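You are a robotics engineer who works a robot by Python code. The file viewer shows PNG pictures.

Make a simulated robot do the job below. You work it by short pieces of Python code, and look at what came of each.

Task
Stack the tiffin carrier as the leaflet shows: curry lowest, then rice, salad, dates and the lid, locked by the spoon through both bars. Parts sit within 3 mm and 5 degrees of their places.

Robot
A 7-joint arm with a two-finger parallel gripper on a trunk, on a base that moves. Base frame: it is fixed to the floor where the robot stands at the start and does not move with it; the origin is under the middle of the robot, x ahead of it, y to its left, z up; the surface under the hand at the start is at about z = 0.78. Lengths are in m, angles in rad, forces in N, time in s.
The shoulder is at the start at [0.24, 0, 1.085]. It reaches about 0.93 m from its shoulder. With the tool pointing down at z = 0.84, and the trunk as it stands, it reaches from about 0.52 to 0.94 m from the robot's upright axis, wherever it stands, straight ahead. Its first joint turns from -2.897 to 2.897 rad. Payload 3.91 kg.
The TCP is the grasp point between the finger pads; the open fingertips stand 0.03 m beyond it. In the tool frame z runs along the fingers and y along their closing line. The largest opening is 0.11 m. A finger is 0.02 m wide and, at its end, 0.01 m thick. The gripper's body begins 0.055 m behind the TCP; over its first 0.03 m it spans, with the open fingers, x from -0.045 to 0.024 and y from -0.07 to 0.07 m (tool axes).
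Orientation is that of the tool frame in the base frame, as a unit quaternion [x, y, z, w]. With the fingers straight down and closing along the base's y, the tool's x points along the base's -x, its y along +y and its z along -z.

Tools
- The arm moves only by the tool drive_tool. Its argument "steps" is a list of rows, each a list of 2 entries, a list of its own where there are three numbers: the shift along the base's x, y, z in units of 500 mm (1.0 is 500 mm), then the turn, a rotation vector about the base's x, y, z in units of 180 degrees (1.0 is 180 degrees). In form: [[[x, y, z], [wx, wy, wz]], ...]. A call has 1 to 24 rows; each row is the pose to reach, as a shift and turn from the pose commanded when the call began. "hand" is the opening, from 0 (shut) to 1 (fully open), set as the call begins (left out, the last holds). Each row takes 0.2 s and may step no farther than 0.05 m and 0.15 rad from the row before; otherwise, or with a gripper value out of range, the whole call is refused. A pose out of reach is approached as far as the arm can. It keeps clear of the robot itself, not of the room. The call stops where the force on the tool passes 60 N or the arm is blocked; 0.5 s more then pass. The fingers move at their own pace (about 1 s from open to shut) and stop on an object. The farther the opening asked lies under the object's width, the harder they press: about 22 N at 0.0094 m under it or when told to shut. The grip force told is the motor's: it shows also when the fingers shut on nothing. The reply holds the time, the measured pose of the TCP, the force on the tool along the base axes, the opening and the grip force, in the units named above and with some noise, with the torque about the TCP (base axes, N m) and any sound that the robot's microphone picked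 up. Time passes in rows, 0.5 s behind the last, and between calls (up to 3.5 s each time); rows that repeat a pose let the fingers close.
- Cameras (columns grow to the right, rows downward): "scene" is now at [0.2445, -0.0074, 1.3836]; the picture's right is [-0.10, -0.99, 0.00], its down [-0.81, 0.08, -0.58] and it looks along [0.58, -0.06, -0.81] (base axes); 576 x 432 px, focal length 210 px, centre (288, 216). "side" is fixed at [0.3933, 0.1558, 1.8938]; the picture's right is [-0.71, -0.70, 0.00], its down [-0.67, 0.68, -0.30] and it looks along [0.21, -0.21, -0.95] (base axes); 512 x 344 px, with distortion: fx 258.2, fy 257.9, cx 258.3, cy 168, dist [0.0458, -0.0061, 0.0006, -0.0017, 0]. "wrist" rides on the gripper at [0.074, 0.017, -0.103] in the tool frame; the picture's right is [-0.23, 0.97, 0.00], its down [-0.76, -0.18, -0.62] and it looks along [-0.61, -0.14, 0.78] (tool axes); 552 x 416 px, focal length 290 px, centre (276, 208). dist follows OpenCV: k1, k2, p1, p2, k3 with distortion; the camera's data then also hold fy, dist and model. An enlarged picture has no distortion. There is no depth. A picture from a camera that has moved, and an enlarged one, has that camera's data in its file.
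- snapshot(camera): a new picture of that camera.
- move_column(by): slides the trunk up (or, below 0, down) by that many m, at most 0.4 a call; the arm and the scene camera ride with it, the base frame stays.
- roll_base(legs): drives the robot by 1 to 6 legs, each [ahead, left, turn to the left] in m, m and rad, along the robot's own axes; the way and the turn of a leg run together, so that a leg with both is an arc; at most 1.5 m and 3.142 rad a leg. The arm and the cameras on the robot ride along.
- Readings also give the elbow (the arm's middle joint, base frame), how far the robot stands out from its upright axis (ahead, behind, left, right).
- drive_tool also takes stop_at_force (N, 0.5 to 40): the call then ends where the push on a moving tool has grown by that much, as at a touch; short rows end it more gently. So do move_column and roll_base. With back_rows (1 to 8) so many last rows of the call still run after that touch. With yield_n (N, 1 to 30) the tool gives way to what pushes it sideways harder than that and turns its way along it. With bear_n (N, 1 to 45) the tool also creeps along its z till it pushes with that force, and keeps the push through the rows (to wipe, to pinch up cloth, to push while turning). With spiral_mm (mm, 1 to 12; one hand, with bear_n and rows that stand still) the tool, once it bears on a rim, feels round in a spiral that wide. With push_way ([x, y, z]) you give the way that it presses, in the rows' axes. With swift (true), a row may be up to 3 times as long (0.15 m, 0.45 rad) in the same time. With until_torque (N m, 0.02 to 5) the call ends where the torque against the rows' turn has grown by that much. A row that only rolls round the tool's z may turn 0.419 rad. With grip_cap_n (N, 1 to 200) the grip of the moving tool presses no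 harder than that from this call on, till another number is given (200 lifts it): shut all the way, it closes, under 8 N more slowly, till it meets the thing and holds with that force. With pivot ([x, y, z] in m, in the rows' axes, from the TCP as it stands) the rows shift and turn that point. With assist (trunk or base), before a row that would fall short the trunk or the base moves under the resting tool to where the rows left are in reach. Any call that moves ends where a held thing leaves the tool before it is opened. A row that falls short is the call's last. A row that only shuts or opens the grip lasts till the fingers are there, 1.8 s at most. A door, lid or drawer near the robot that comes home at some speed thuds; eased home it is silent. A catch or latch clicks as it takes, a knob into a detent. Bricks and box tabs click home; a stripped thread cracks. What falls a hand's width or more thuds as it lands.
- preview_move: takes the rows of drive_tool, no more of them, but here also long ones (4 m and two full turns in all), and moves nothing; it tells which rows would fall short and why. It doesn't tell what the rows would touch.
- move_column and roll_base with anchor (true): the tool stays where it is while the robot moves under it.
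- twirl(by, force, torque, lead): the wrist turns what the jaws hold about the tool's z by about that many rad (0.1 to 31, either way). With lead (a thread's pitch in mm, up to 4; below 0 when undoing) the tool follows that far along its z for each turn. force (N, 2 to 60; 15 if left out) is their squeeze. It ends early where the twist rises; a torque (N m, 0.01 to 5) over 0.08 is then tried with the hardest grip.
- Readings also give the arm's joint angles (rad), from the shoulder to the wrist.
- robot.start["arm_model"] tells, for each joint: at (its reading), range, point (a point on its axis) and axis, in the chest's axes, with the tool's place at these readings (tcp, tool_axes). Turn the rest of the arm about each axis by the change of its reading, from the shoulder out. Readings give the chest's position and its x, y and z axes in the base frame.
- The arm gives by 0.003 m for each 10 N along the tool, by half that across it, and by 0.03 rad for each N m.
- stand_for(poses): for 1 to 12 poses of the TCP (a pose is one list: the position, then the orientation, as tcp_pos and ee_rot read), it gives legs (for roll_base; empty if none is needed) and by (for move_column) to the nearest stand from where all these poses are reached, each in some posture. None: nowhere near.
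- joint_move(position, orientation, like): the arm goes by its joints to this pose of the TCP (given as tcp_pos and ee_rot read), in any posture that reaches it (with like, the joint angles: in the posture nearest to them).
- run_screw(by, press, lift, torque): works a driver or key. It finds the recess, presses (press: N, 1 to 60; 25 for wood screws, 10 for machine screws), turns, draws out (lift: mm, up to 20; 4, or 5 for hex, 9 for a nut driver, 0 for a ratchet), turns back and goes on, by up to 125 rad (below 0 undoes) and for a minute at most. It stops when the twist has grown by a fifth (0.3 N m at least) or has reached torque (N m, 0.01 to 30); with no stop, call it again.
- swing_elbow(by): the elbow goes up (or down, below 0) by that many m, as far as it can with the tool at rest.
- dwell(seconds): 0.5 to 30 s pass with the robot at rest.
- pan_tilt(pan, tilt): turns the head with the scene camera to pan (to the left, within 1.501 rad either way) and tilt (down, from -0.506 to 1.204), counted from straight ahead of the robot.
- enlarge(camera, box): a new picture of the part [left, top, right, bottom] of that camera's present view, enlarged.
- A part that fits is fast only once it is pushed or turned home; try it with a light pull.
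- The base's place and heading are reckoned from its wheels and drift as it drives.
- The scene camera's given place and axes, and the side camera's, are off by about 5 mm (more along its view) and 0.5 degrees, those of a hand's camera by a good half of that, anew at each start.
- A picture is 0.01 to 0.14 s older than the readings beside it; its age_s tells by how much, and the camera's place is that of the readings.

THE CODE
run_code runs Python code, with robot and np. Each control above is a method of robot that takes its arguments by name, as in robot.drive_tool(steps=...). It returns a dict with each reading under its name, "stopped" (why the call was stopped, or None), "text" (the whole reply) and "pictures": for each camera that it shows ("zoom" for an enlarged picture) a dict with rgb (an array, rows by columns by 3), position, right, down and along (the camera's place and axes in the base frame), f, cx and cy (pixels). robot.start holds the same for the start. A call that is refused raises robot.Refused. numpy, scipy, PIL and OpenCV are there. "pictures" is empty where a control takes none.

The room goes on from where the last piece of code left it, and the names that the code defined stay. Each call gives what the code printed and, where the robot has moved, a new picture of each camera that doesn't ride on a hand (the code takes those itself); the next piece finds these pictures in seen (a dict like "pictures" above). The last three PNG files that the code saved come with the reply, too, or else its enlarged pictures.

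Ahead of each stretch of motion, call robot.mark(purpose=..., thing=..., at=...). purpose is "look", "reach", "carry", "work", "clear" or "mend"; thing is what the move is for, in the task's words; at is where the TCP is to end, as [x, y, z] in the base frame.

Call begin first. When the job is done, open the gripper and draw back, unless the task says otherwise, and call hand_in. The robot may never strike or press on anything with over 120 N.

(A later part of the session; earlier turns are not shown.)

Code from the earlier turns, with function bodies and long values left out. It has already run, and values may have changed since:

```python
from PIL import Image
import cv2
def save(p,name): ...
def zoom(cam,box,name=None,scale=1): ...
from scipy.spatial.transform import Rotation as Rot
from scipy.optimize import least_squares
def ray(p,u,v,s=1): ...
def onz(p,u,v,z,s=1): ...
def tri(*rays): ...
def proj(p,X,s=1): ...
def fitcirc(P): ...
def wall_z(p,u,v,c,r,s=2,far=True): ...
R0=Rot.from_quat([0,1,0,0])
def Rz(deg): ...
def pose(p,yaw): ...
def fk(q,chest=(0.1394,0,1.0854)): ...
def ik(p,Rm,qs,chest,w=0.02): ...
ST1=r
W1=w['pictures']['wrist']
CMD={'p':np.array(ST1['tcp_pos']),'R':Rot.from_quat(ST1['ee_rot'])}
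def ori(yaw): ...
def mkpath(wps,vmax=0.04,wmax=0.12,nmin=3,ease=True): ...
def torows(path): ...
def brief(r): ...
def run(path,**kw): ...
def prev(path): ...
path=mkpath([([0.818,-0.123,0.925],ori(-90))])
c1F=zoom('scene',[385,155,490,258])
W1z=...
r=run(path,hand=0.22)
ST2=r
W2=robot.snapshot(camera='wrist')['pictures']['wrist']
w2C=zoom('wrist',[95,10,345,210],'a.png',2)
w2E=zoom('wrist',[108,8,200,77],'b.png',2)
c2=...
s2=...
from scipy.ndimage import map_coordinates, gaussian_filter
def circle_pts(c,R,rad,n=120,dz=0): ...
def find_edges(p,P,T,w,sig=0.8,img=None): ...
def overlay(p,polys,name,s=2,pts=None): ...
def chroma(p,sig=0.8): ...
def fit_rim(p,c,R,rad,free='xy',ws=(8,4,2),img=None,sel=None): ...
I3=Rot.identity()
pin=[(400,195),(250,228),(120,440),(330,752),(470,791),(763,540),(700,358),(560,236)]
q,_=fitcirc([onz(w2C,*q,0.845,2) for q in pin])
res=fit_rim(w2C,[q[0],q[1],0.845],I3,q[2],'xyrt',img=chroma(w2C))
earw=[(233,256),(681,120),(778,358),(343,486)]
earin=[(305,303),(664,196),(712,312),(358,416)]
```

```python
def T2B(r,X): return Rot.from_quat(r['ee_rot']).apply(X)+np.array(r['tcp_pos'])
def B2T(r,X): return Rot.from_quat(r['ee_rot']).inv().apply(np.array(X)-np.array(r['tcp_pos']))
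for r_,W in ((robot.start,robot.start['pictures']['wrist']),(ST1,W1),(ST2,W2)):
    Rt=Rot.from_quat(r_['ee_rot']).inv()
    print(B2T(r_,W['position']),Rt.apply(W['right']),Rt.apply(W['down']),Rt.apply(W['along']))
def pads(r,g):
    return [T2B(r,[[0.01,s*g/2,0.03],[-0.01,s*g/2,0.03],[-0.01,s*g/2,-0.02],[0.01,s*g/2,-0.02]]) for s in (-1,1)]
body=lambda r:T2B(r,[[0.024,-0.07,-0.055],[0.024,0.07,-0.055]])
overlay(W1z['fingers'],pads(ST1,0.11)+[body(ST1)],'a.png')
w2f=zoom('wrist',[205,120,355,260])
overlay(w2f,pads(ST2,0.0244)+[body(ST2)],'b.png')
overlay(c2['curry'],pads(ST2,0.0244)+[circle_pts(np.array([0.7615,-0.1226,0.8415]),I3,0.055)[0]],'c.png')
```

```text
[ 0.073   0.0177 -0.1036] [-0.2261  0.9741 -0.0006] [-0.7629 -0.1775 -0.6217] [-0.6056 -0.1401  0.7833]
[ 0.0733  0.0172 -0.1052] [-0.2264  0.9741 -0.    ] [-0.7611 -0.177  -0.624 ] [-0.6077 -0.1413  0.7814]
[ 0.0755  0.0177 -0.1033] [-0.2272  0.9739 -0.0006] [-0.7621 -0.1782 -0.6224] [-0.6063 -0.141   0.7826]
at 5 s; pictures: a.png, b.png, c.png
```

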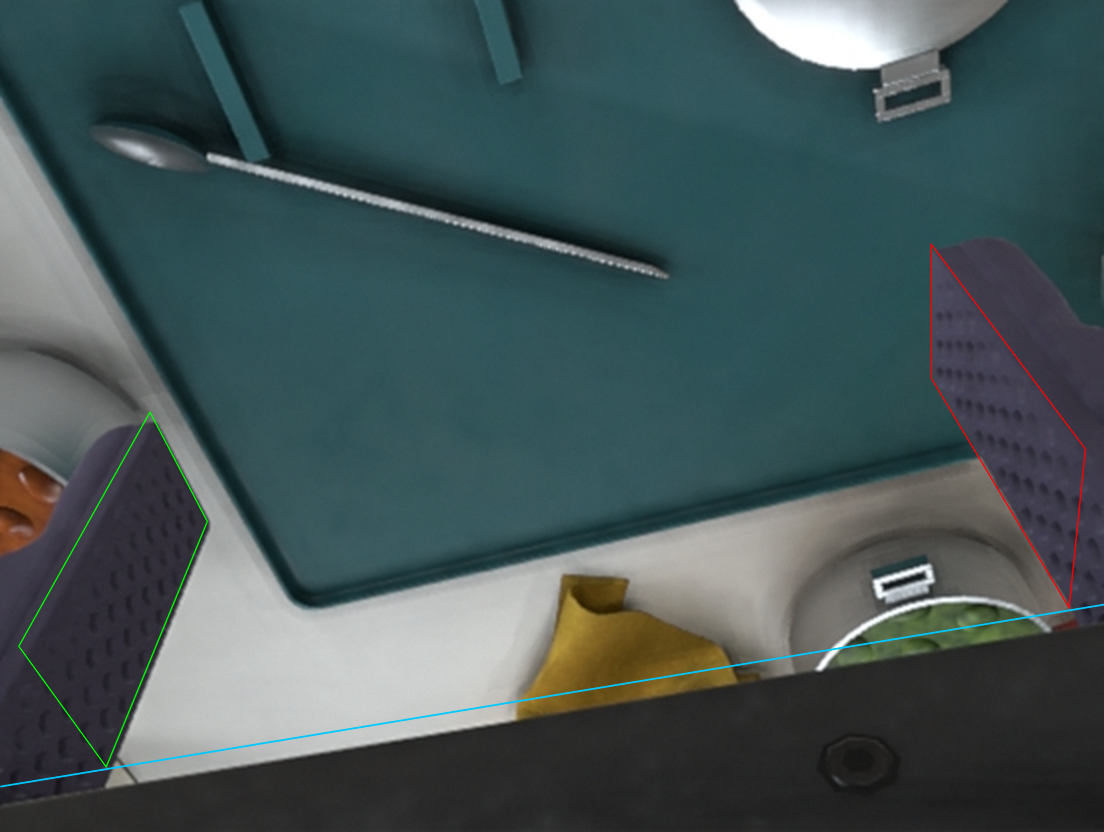

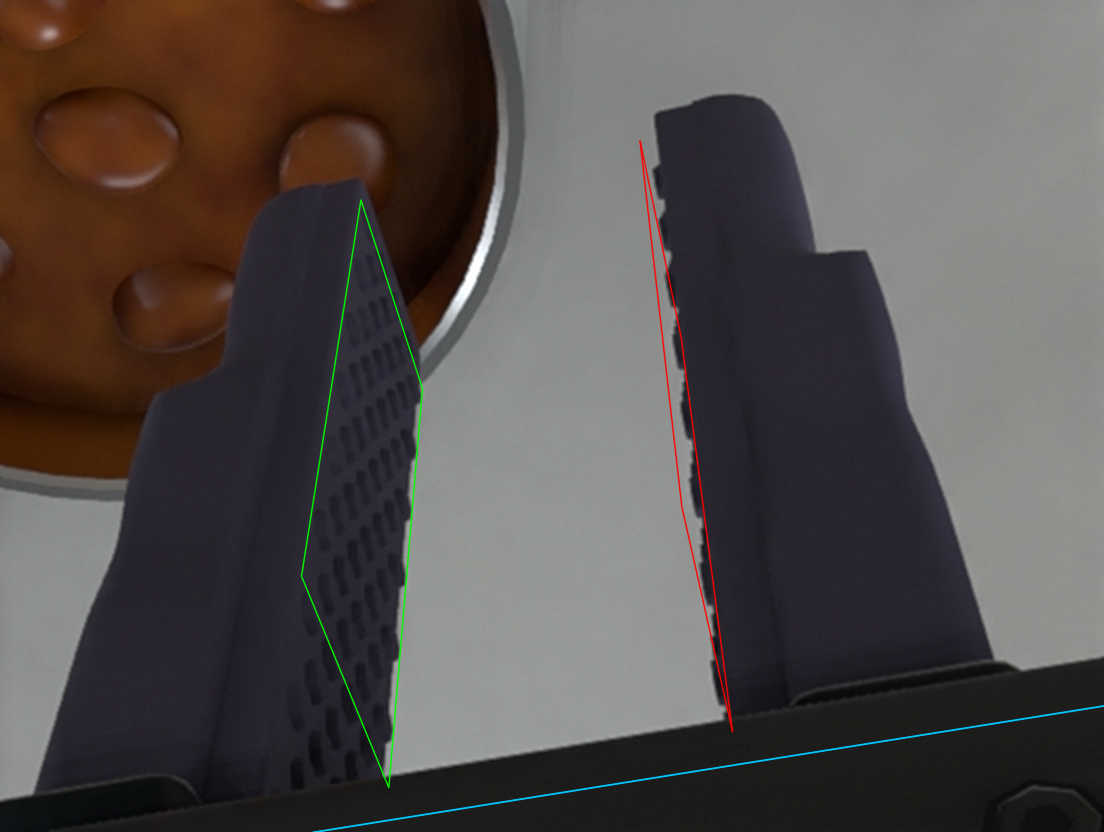

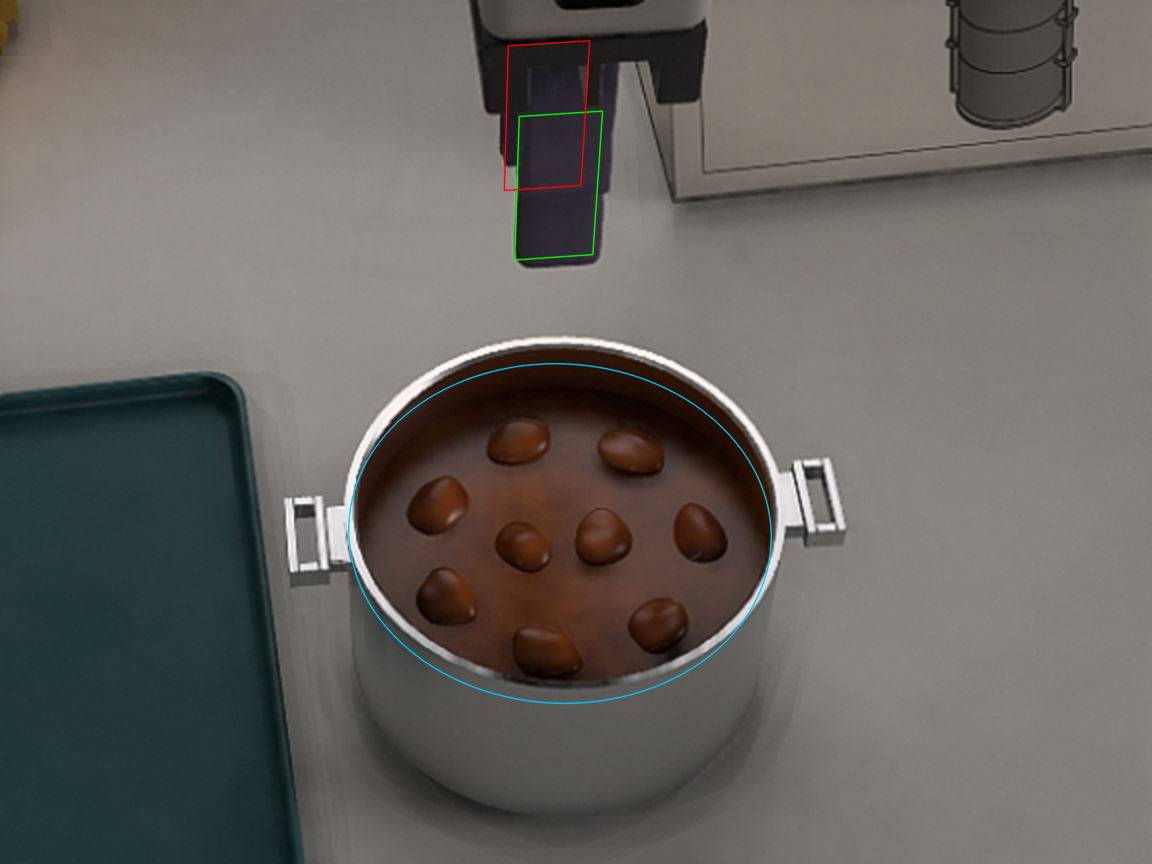

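```python
for i in range(3):
    w=robot.snapshot(camera='wrist'); W=w['pictures']['wrist']; print(W['position'],W['right'],W['along'],w['text'])
CT_p=np.array([0.074,0.0172,-0.1033])
def axesR(right,down,along):
    U,_,Vt=np.linalg.svd(np.array([right,down,along],float).T); return Rot.from_matrix(U@Vt)
CT_R=axesR([-0.2266,0.974,0],[-0.762,-0.1775,-0.6227],[-0.6065,-0.141,0.7825])
def toolpose(W):
    R=axesR(W['right'],W['down'],W['along'])*CT_R.inv(); return np.array(W['position'])-R.apply(CT_p),R
def show(p,R): print(np.round(p,4),(R*R0.inv()).as_euler('zyx',degrees=True).round(2))
for W in (robot.start['pictures']['wrist'],W1,W2): show(*toolpose(W))
```

```text
[ 0.8371 -0.0505  1.029 ] [ 0.9732 -0.2299 -0.0051] [-0.146  -0.6003 -0.7863] taken
[ 0.8371 -0.0505  1.029 ] [ 0.9732 -0.2299 -0.0051] [-0.146  -0.6003 -0.7863] taken
[ 0.8371 -0.0505  1.029 ] [ 0.9732 -0.2299 -0.0051] [-0.146  -0.6003 -0.7863] taken
[0.5277 0.1755 1.0582] [ 0.03 -0.05  0.05]
[0.6459 0.1253 1.0595] [-0.1  -0.2  -0.03]
[ 0.8193 -0.1237  0.9252] [-90.19   0.21   0.42]
at 5 s; pictures: none, as the robot has not moved
```

```python
def snap(name=None):
    W=robot.snapshot(camera='wrist')['pictures']['wrist']
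    if name: Image.fromarray(W['rgb']).resize((1104,832),Image.LANCZOS).save(name)
    return W
def anchor(name=None):
    W=snap(name); p,R=toolpose(W); 
    print('true',end=' '); show(p,R); print('   minus cmd',((p-CMD['p'])*1000).round(1),(R*CMD['R'].inv()).as_rotvec(degrees=True).round(2))
    CMD['p']=p; CMD['R']=R; return W
anchor()
path=mkpath([([0.8153,-0.1220,0.8635],ori(-90))],vmax=0.02)
r=run(path,hand=0.15); ST3=r
W3=anchor('a.png')
w3C=zoom('wrist',[30,0,350,240]); w3E=zoom('wrist',[50,10,170,100],'b.png',2)
c3=zoom('scene',[264,170,330,240],'c.png',2)
```

```text
true [ 0.8193 -0.1237  0.9252] [-90.19   0.21   0.42]
   minus cmd [ 1.3 -0.7  0.2] [ 0.42  0.21 -0.19]
t 6.3 stop None tcp [0.8139, -0.1211, 0.8638] zyx [-89.68  -0.16  -0.16] F [0.1, -0.7, 0.0] T [0.0, 0.03, 0.02] gap 0.0165 grip 0.0
   q [1.124, 1.635, -1.662, 1.955, -1.548, 1.464, -0.75] elbow [0.5459, -0.3612, 1.1062] chest [0.2575, -0.0494, 1.0873] {"joints allow a turn about the tool's z of": [3.665, -2.094]}
true [ 0.8153 -0.1196  0.8642] [-89.65  -0.18  -0.34]
   minus cmd [-0.   2.4  0.7] [-0.34 -0.18  0.35]
at 6 s; pictures: scene, side, a.png, b.png, c.png
```

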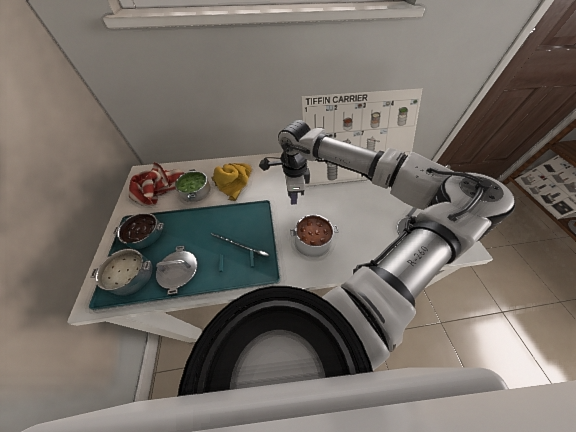

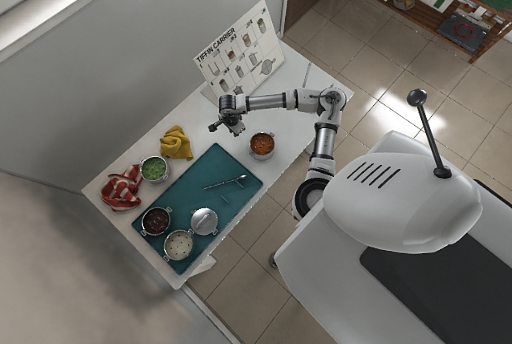

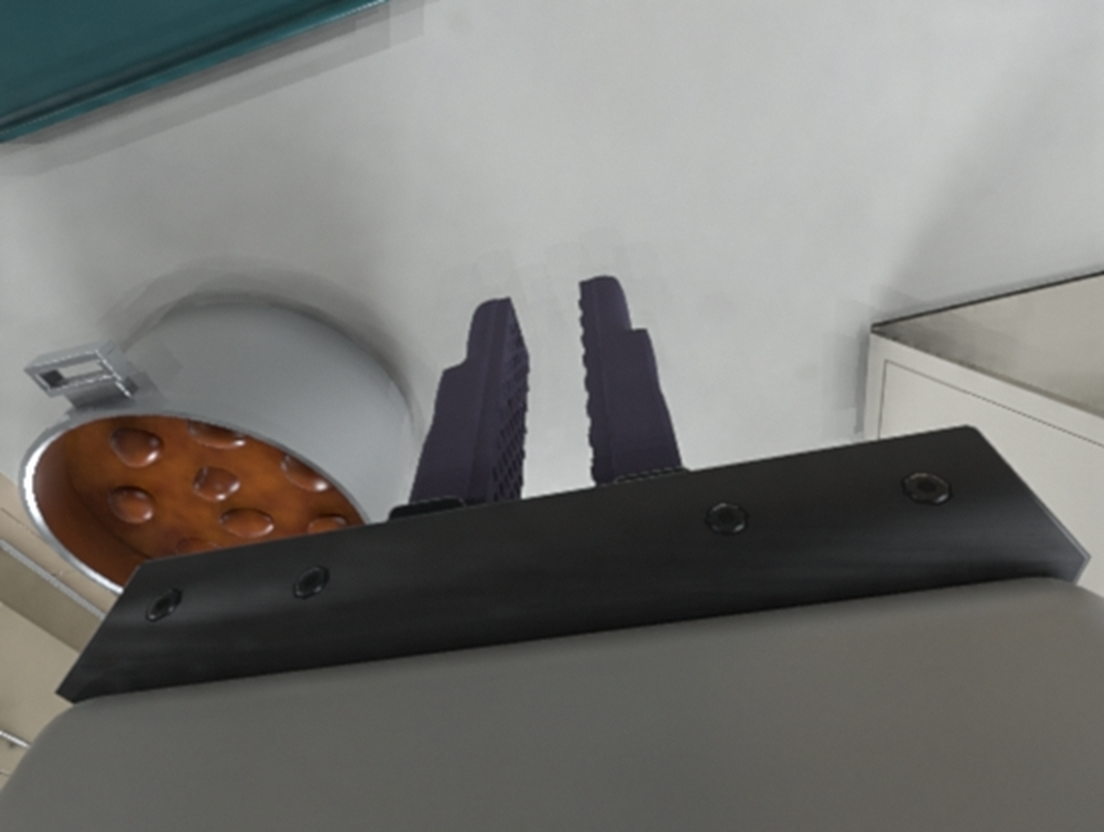

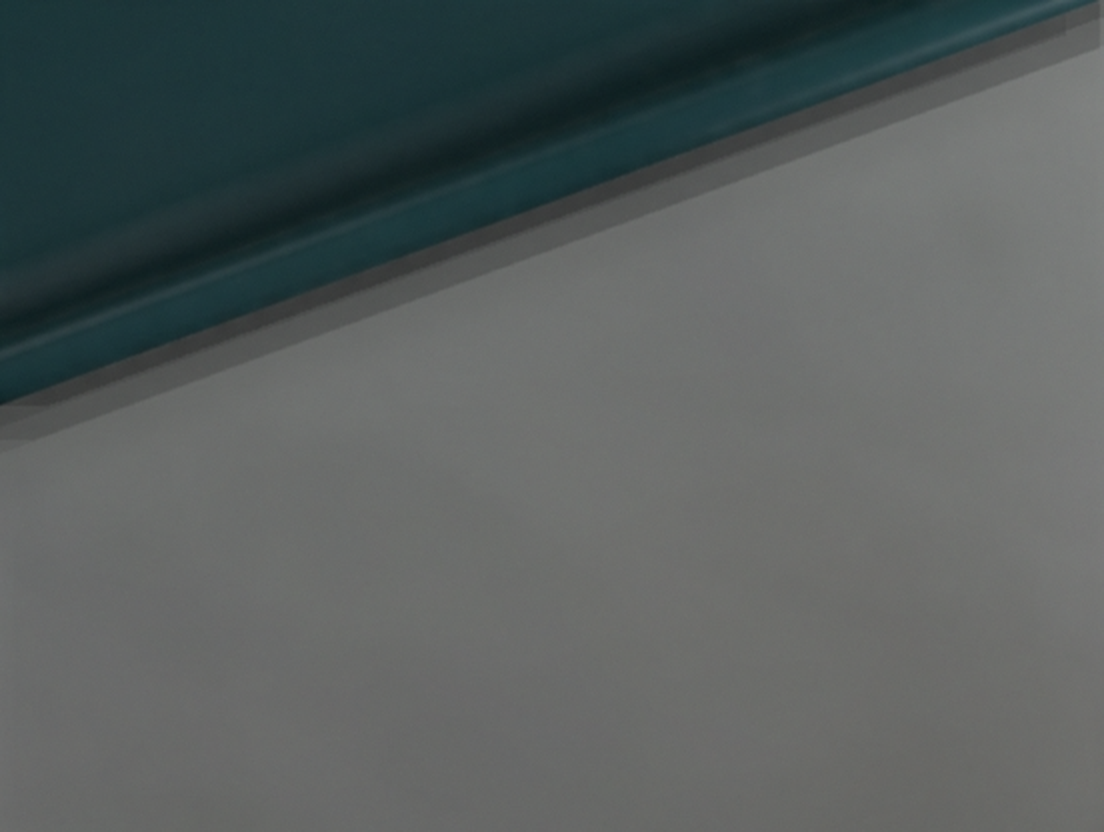

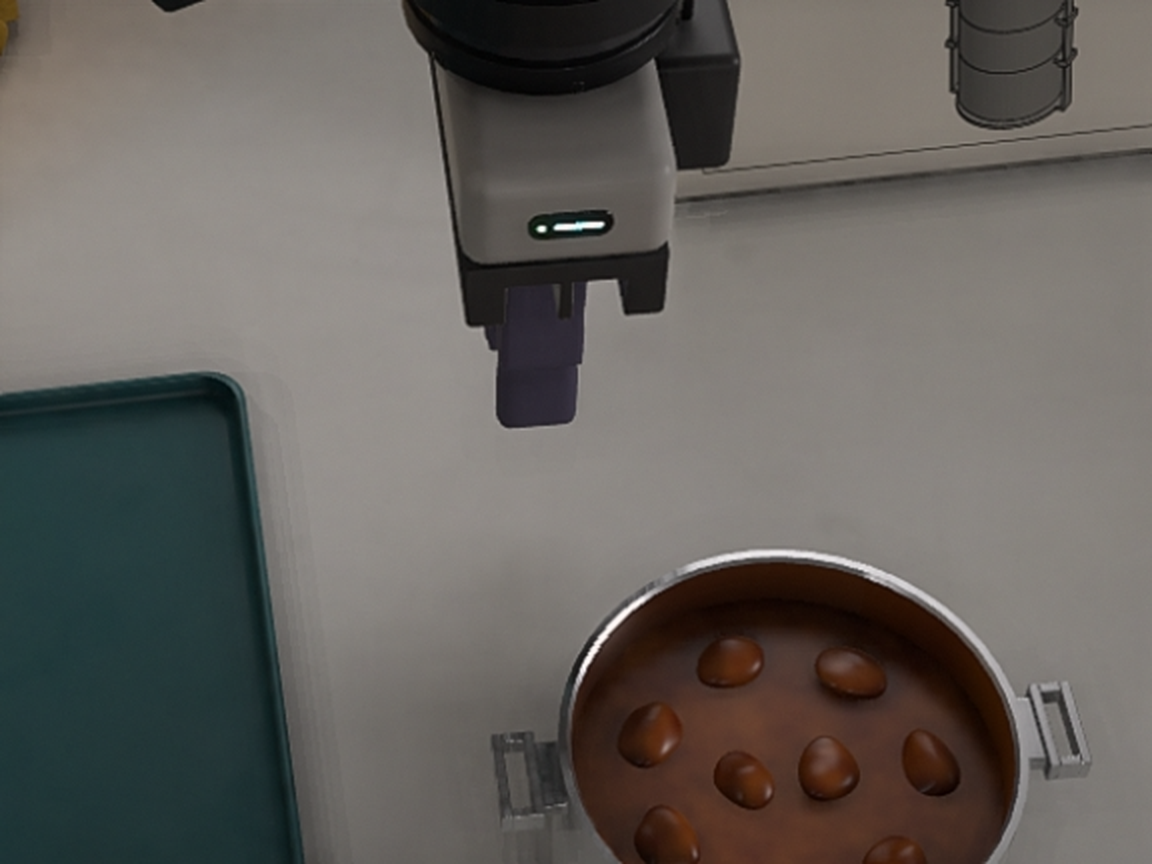

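```python
print(ST3['text'])
c3=zoom('scene',[282,205,346,265],'a.png',2)
s3=zoom('side',[238,126,286,166],'b.png',2)
w3=zoom('wrist',[0,140,220,305],'c.png',2)
for k,box in {'rice':[85,243,165,303],'dates':[105,203,175,255],'salad':[165,162,221,206],'lid':[140,240,215,300],'spoon':[205,220,281,277]}.items():
    z=zoom('scene',box); print(k,cv2.phaseCorrelate(z['rgb'].mean(2),c2[k]['rgb'].mean(2)))
```

```text
time: 6.3
tcp_pos: [0.8139, -0.1211, 0.8638]
ee_rot: [0.705, 0.709, 0.0, 0.002]
contact_force: [0.1, -0.7, 0.0]
wrist_torque: [0.0, 0.03, 0.02]
finger_gap: 0.0165
grasp_force: 0.0
joint angles: [1.124, 1.635, -1.662, 1.955, -1.548, 1.464, -0.75]
elbow: [0.5459, -0.3612, 1.1062]
joints allow a turn about the tool's z of: [3.665, -2.094]
trunk travel left (down, up): [-0.6, 0.082]
robot x, y, heading: [0.1161, -0.0465, -0.003]
stands out: [0.752, 0.34, 0.34, 0.379]
chest position: [0.2575, -0.0494, 1.0873]
chest axes: [[1.0, -0.0011, 0.0001], [0.0011, 1.0, 0.0], [-0.0001, 0.0, 1.0]]
head pan, tilt: [-0.099, 0.948]
rice ((-0.05114364976458319, -0.021382173824832762), 0.9740198315181156)
dates ((-0.0666345068397618, -0.05245953601180986), 0.9678059468390345)
salad ((0.04055958517227509, -0.14441871004945028), 0.9230998461043876)
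lid ((0.024178798329160145, -0.013077247436086736), 0.9830953671351609)
spoon ((-0.013652445589002582, -0.06897882504853214), 0.7559613487634809)
at 6 s; pictures: a.png, b.png, c.png
```

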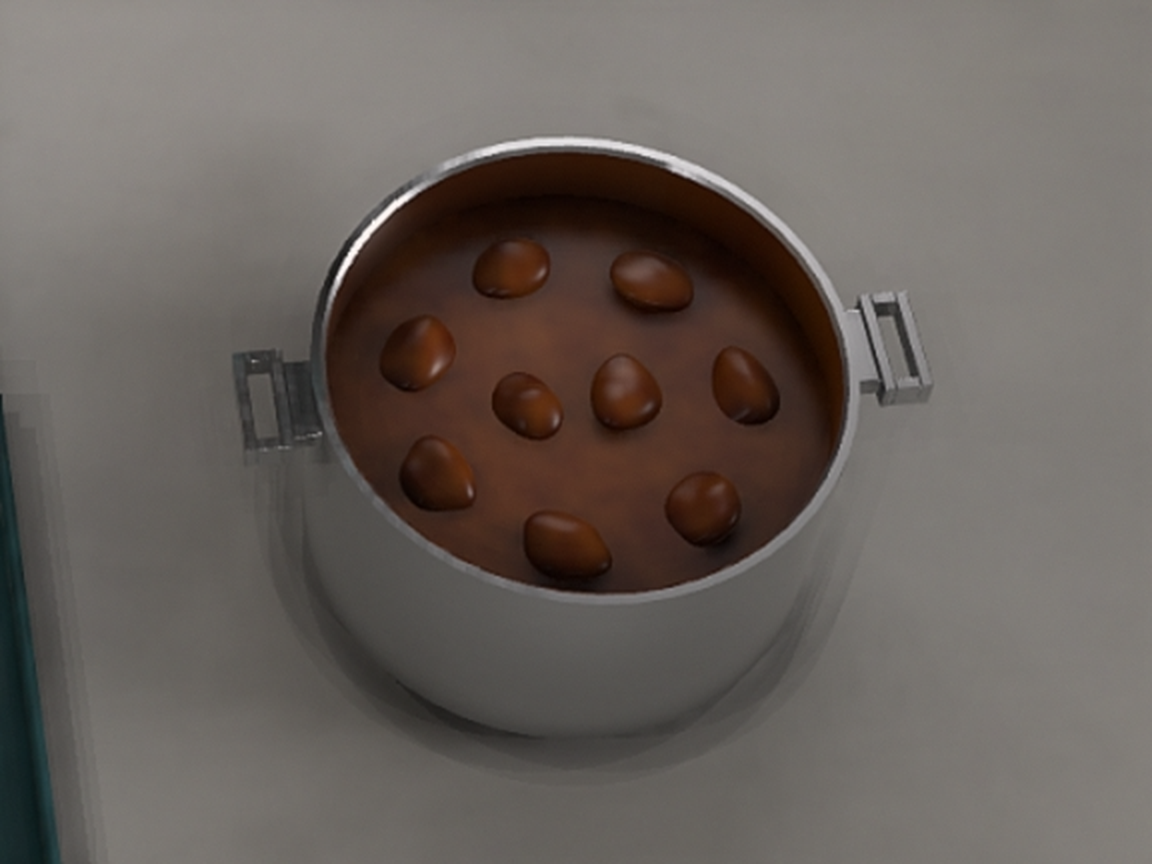

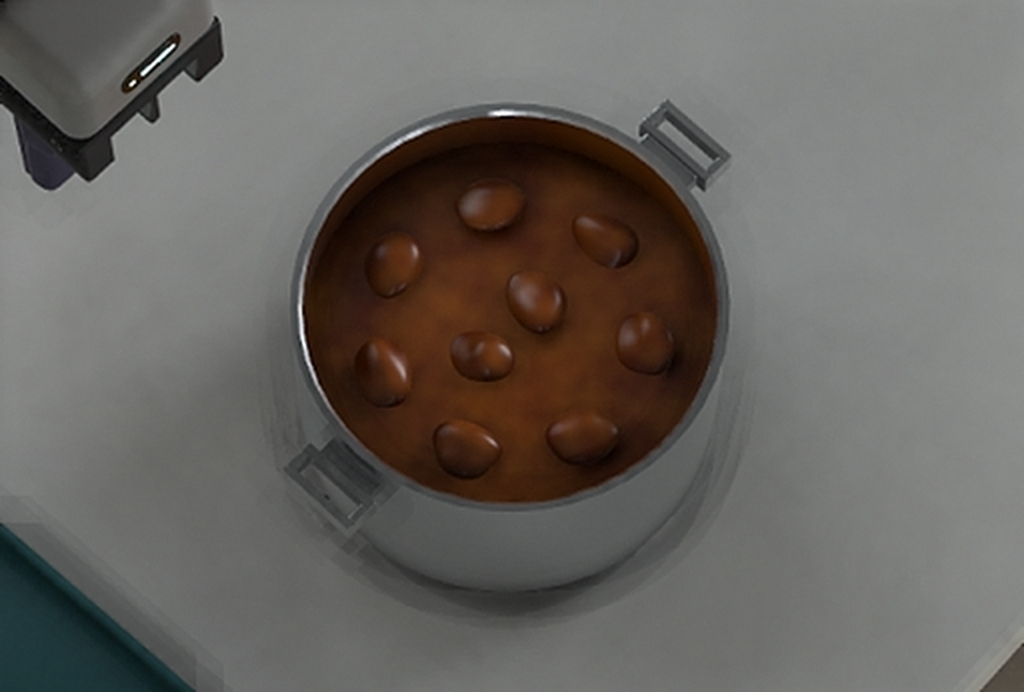

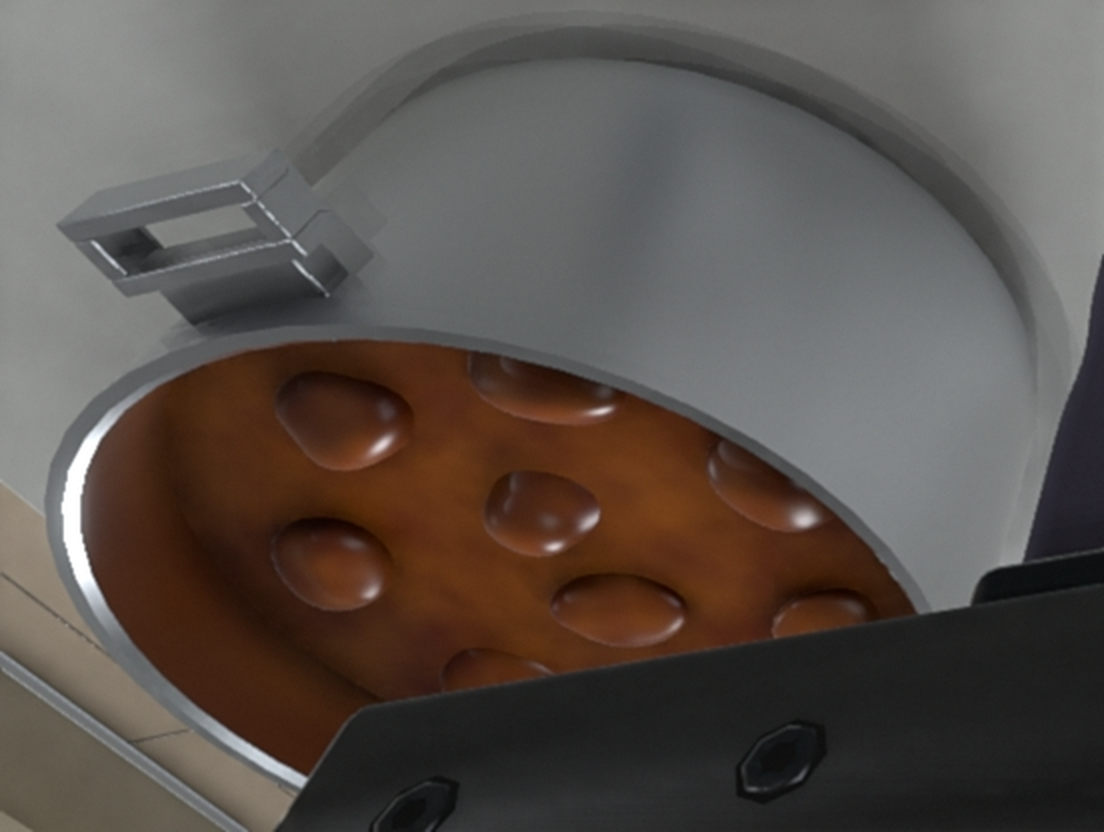

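```python
def rimfit_from(p,pts,z,name=None,free='xyr',s=2,**kw):
    q,_=fitcirc([onz(p,*u,z,s) for u in pts])
    res=fit_rim(p,[q[0],q[1],z],I3,q[2],free,img=chroma(p),ws=(4,3,2),**kw)
    if name: overlay(p,[circle_pts(*res[:3])[0]],name,pts=res[3])
    return res
for z in (0.842,0.846):
    print('z',z)
    for n,p,pts in [('c2',c2['curry'],[(357,515),(560,349),(775,520),(570,679)]),('c3',c3,[(327,350),(570,152),(846,390),(600,593)]),
                ('s2',s2['curry'],[(330,415),(490,259),(656,410),(490,563)]),('s3',s3,[(304,300),(510,116),(718,305),(515,502)]),
                ('w2',w2C,pin),('w3',w3,[(83,510),(160,385),(360,340),(700,410),(915,610),(190,700),(300,772)])]:
        res=rimfit_from(p,pts,z,name='a.png' if n=='w3' else None); print(n,res[0],round(res[2],4),res[4])
e=[onz(c3,263,395,0.843,2),onz(c3,897,340,0.843,2)]; print(e,np.degrees(np.arctan2(*(e[0]-e[1])[[1,0]])),np.linalg.norm(e[0]-e[1]))
e=[onz(c2['curry'],306,535,0.843,2),onz(c2['curry'],819,494,0.843,2)]; print(e,np.degrees(np.arctan2(*(e[0]-e[1])[[1,0]])),np.linalg.norm(e[0]-e[1]))
```

```text
z 0.842
c2 [ 0.7665 -0.1245  0.842 ] 0.054 (173, 0.39)
c3 [ 0.6893 -0.1713  0.842 ] 0.0541 (176, 0.39)
s2 [ 0.7647 -0.1219  0.842 ] 0.0524 (180, 0.29)
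s3 [ 0.69   -0.1676  0.842 ] 0.0525 (180, 0.36)
w2 [ 0.7618 -0.1223  0.842 ] 0.0518 (150, 0.41)
w3 [ 0.6891 -0.1677  0.842 ] 0.0513 (96, 0.37)
z 0.846
c2 [ 0.7636 -0.124   0.846 ] 0.0536 (173, 0.39)
c3 [ 0.6869 -0.1705  0.846 ] 0.0537 (176, 0.39)
s2 [ 0.7633 -0.1209  0.846 ] 0.0522 (180, 0.29)
s3 [ 0.6889 -0.1664  0.846 ] 0.0523 (180, 0.36)
w2 [ 0.7634 -0.1208  0.846 ] 0.0507 (150, 0.41)
w3 [ 0.6936 -0.1637  0.846 ] 0.0496 (96, 0.37)
[array([ 0.6877, -0.1033,  0.843 ]), array([ 0.6877, -0.238 ,  0.843 ])] 89.99372693296831 0.13468333741757216
[array([ 0.764 , -0.0566,  0.843 ]), array([ 0.7638, -0.1913,  0.843 ])] 89.9161866715546 0.13469758274829643
at 6 s; pictures: a.png
```

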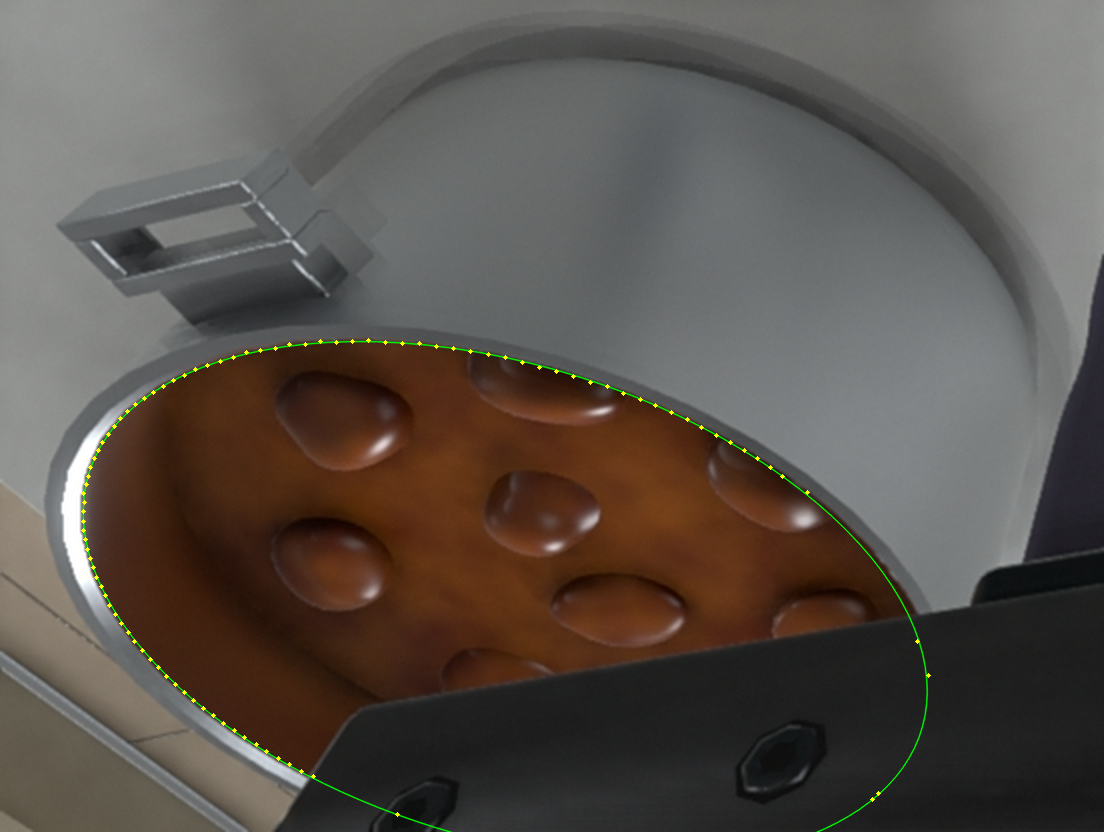

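```python
robot.mark(purpose='mend',thing='curry tin',at=[0.7407,-0.1694,0.858])
path=mkpath([([0.800,-0.130,0.890],ori(-90)),([0.755,-0.160,0.897],ori(-90)),([0.7407,-0.1694,0.886],ori(-90))],vmax=0.025)
prev(path)
r=run(path); ST4=r
W4=anchor('a.png')
w4=zoom('wrist',[40,0,340,226])
RI=0.0524
res=fit_rim(w4,[0.6869,-0.1694,0.840],I3,RI,'xyz',img=chroma(w4),ws=(12,6,3,2)); print(res[0],res[4])
overlay(w4,[circle_pts(*res[:3])[0]],'a.png',pts=res[3])
```

```text
6 rows: every row is in reach
t 7.8 stop None tcp [0.7385, -0.171, 0.8872] zyx [-90.16  -0.08  -0.08] F [-0.4, -0.3, 0.3] T [0.02, -0.01, 0.01] gap 0.0165 grip 0.1
   q [1.386, 1.669, -1.6, 2.168, -1.508, 1.492, -0.792] elbow [0.4575, -0.3952, 1.1187] chest [0.2595, -0.0503, 1.0841] {"joints allow a turn about the tool's z of": [3.84, -2.094]}
true [ 0.7399 -0.1693  0.8872] [-90.23   0.02  -0.15]
   minus cmd [-0.8  0.1  1.2] [-0.15  0.02 -0.23]
[ 0.6866 -0.1695  0.8402] (137, 0.42)
at 8 s; pictures: scene, side, a.png
```

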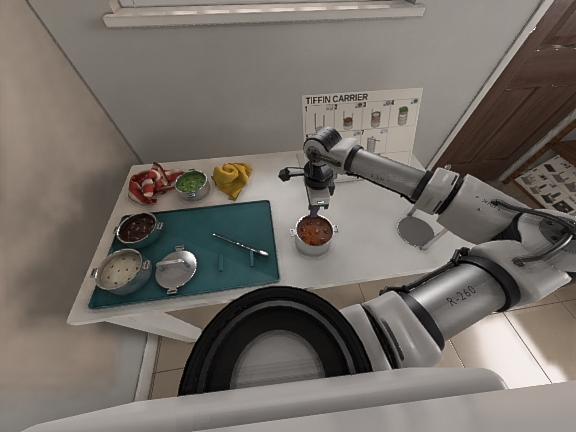

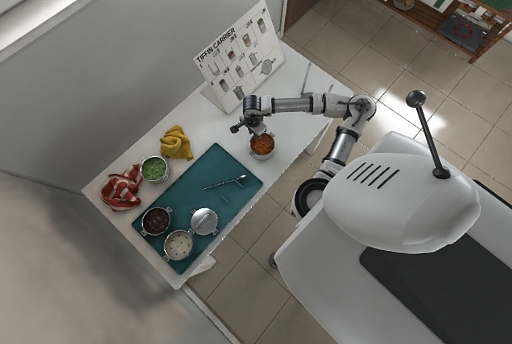

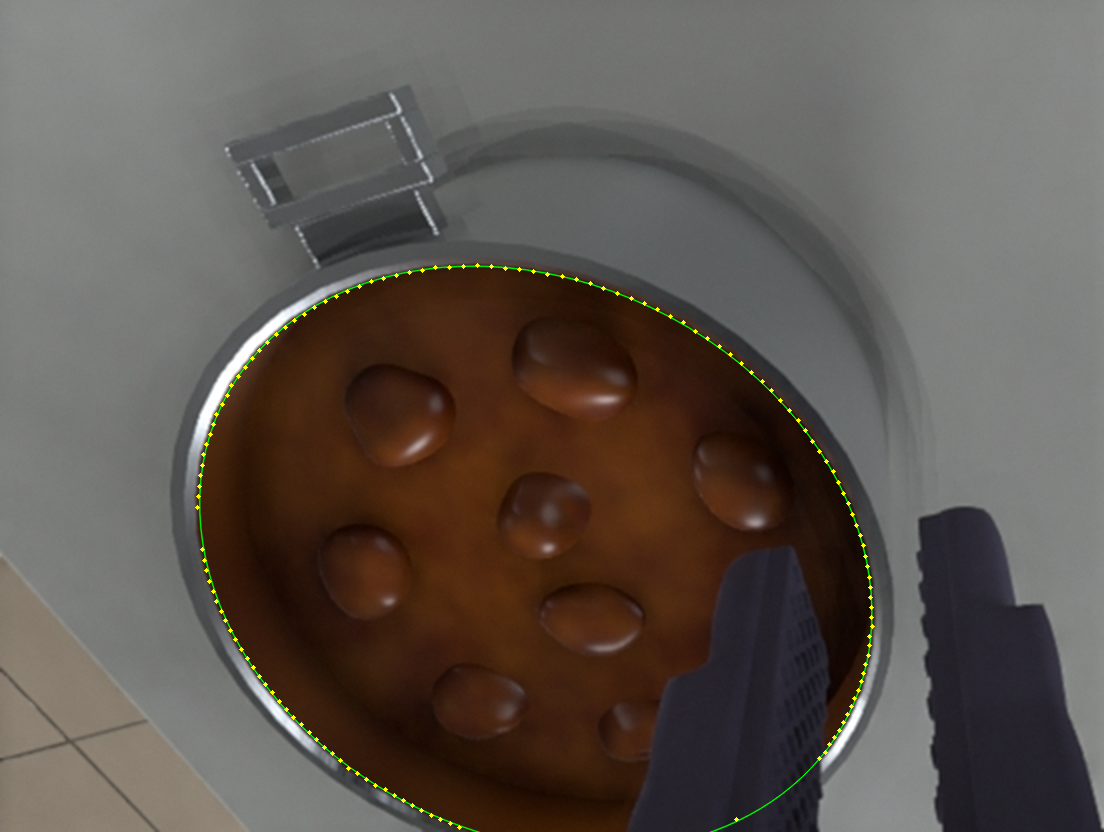

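```python
robot.mark(purpose='reach',thing='curry tin',at=[0.740,-0.1695,0.856])
r=run(mkpath([([0.7400,-0.1695,0.856],ori(-90))],vmax=0.012))
W5=anchor()
w5=zoom('wrist',[30,0,340,233])
res=fit_rim(w5,[0.6866,-0.1695,0.840],I3,RI,'xyz',img=chroma(w5),ws=(12,6,3,2)); print(res[0],res[4])
overlay(w5,[circle_pts(*res[:3])[0]],'a.png',pts=res[3])
c5=zoom('scene',[286,195,346,255],'b.png',2)
```

```text
t 8.8 stop None tcp [0.7401, -0.1721, 0.8602] zyx [-90.16  -0.08  -0.08] F [-0.6, 0.9, 9.8] T [0.08, 0.11, -0.02] gap 0.0165 grip 0.3
   q [1.382, 1.637, -1.665, 2.162, -1.569, 1.457, -0.792] elbow [0.4596, -0.3955, 1.1033] chest [0.259, -0.0501, 1.0844] {"joints allow a turn about the tool's z of": [3.665, -2.094]}
true [ 0.7393 -0.1708  0.859 ] [-90.18   0.02  -0.04]
   minus cmd [-0.7 -1.3  3. ] [-0.04  0.02 -0.18]
[ 0.6859 -0.1696  0.8404] (121, 0.37)
at 9 s; pictures: scene, side, a.png, b.png
```

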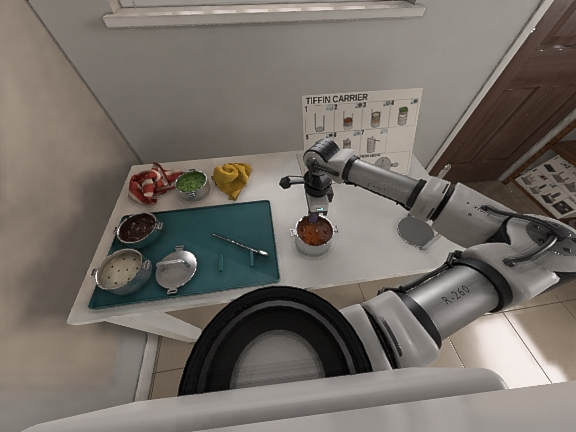

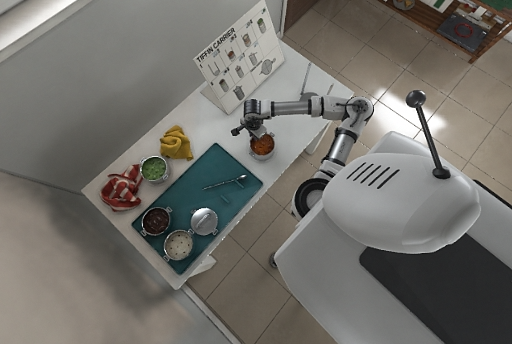

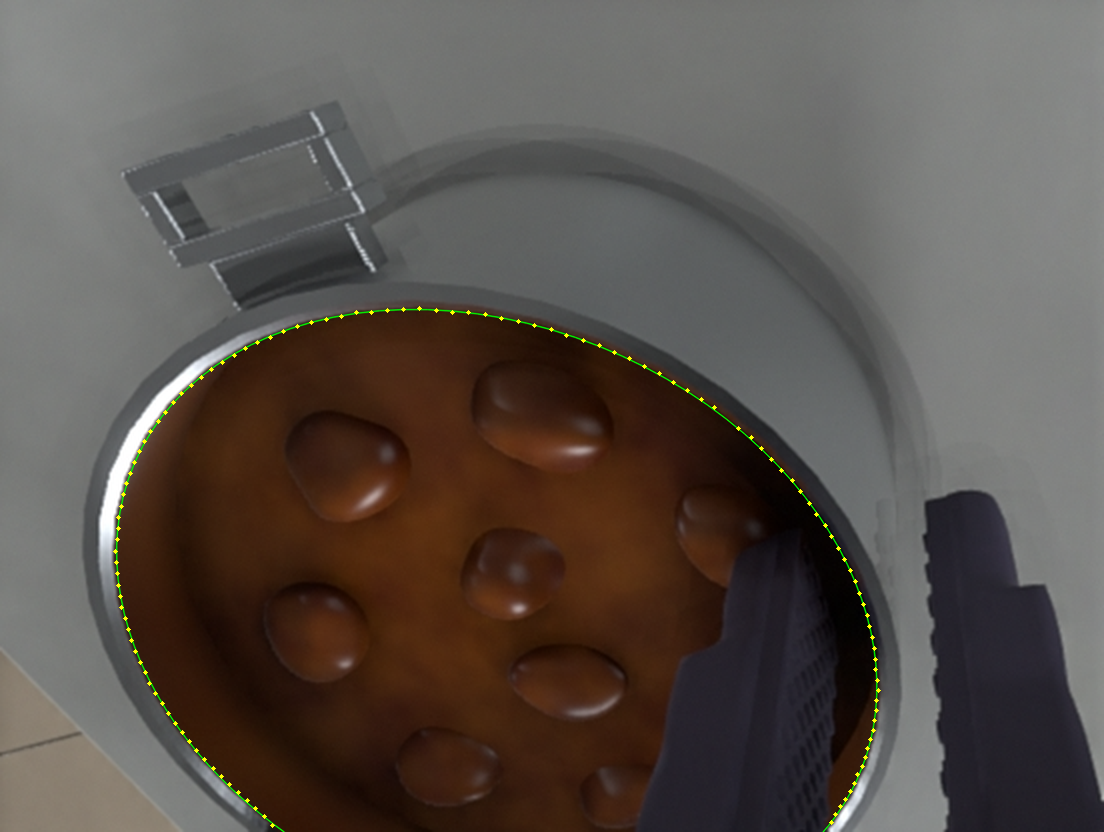

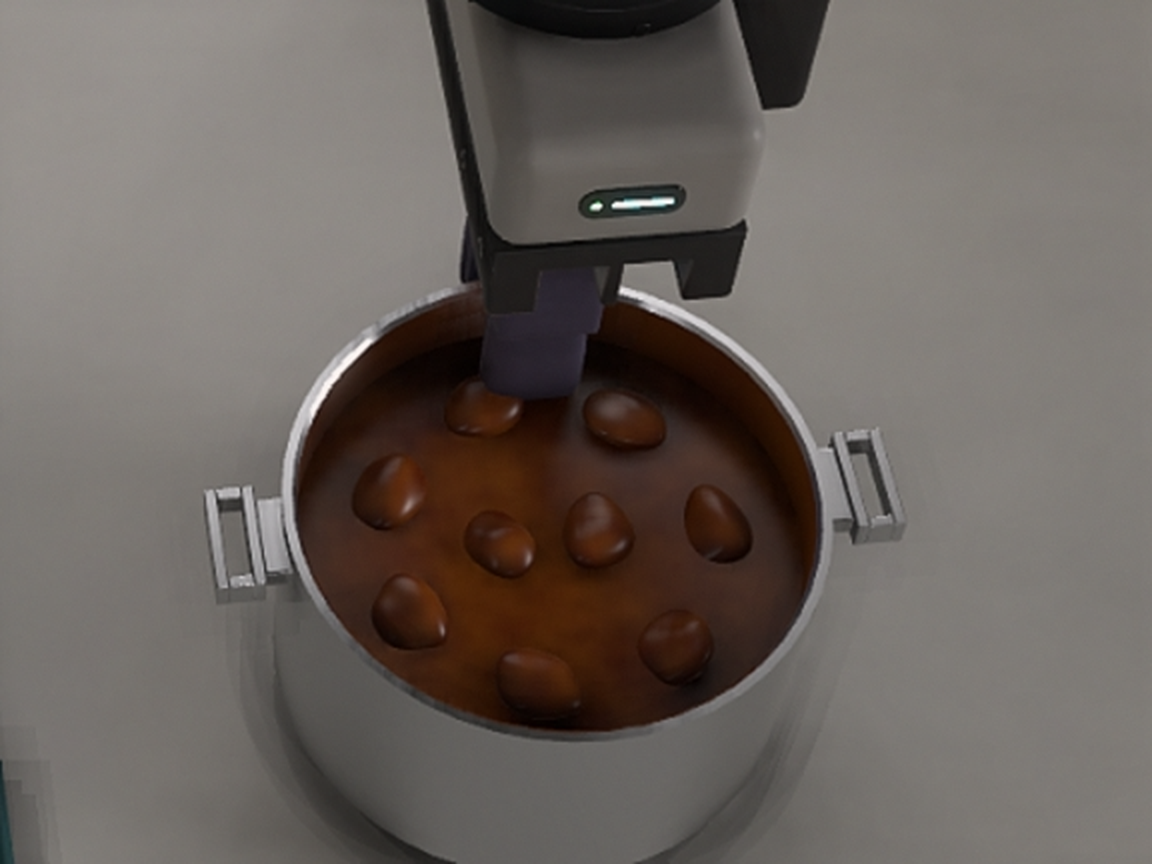

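```python
p=CMD['p']+[0,0.001,0.002]
r=run([(p,CMD['R'])]*4,hand=0.0)
W6=anchor()
w6=zoom('wrist',[30,0,340,233])
res=fit_rim(w6,[0.6866,-0.1695,0.840],I3,RI,'xyzt',img=chroma(w6),ws=(12,6,3,2)); print(res[0],res[1].as_rotvec(degrees=True),res[4])
overlay(w6,[circle_pts(*res[:3])[0]],'a.png',pts=res[3])
```

```text
t 9.7 stop None tcp [0.74, -0.1707, 0.8593] zyx [-89.84  -0.08  -0.08] F [-0.6, 0.1, 7.6] T [0.05, 0.09, -0.14] gap 0.0038 grip 22.5
   q [1.379, 1.637, -1.663, 2.159, -1.567, 1.457, -0.796] elbow [0.4626, -0.3979, 1.1063] chest [0.2591, -0.0502, 1.0842] {'mean force': [-0.54, -0.49, 7.67], "joints allow a turn about the tool's z of": [3.665, -2.094]}
true [ 0.7406 -0.1691  0.8593] [-89.88   0.1   -0.06]
   minus cmd [ 1.2  0.7 -1.7] [-0.01  0.08  0.3 ]
[ 0.6868 -0.1688  0.841 ] [0.3076 0.0748 0.    ] (110, 0.36)
at 10 s; pictures: scene, side, a.png
```

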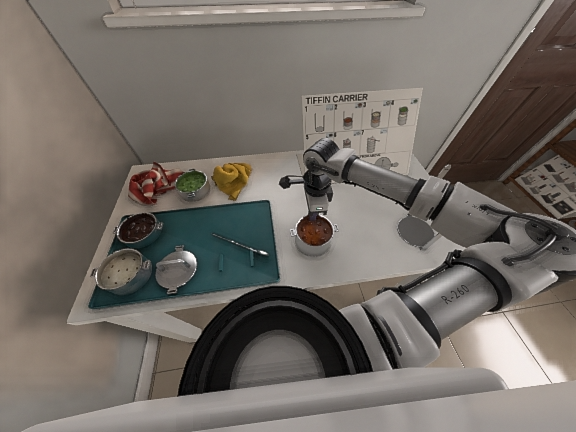

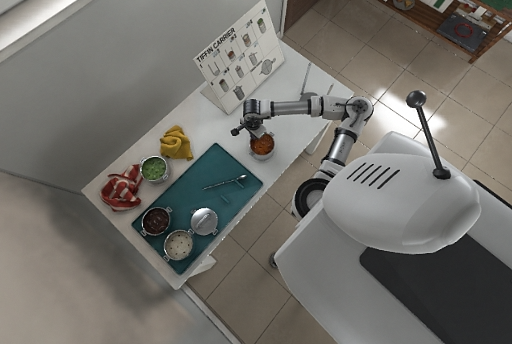

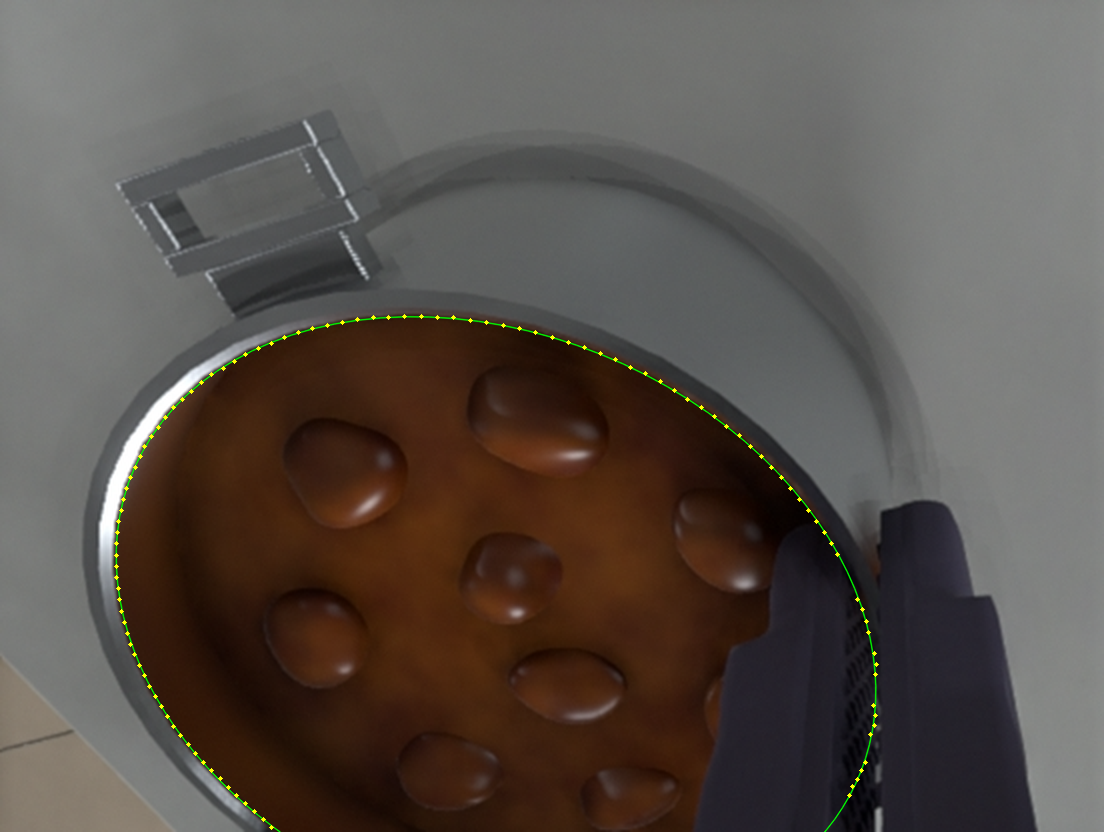

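```python
robot.mark(purpose='carry',thing='curry tin',at=[0.679,-0.564,0.862])
r=run(mkpath([(CMD['p']+[0,0,0.03],ori(-90))],vmax=0.01))
W7=anchor()
w7=zoom('wrist',[30,0,340,233],'b.png',2)
res=fit_rim(w7,CMD['p']+[-0.0538,0,-0.0185],I3,RI,'xyzt',img=chroma(w7),ws=(25,12,6,3,2)); print(res[0],res[1].as_rotvec(degrees=True),res[4])
overlay(w7,[circle_pts(*res[:3])[0]],'a.png',pts=res[3])
c7=zoom('scene',[284,185,348,255],'b.png',2)
```

```text
t 11.0 stop None tcp [0.7399, -0.1704, 0.8867] zyx [-90.16  -0.24   0.08] F [0.4, 0.7, -4.6] T [0.0, -0.24, -0.02] gap 0.0038 grip 21.6
   q [1.388, 1.672, -1.6, 2.168, -1.506, 1.485, -0.792] elbow [0.4581, -0.3968, 1.1204] chest [0.2597, -0.0503, 1.084] {"joints allow a turn about the tool's z of": [3.84, -2.094]}
true [ 0.7415 -0.1692  0.8869] [-90.18  -0.35  -0.08]
   minus cmd [ 0.9 -0.  -2.4] [-0.08 -0.35 -0.17]
[ 0.6875 -0.1696  0.8671] [ 0.349  -0.5193  0.    ] (108, 0.33)
at 11 s; pictures: scene, side, a.png, b.png
```

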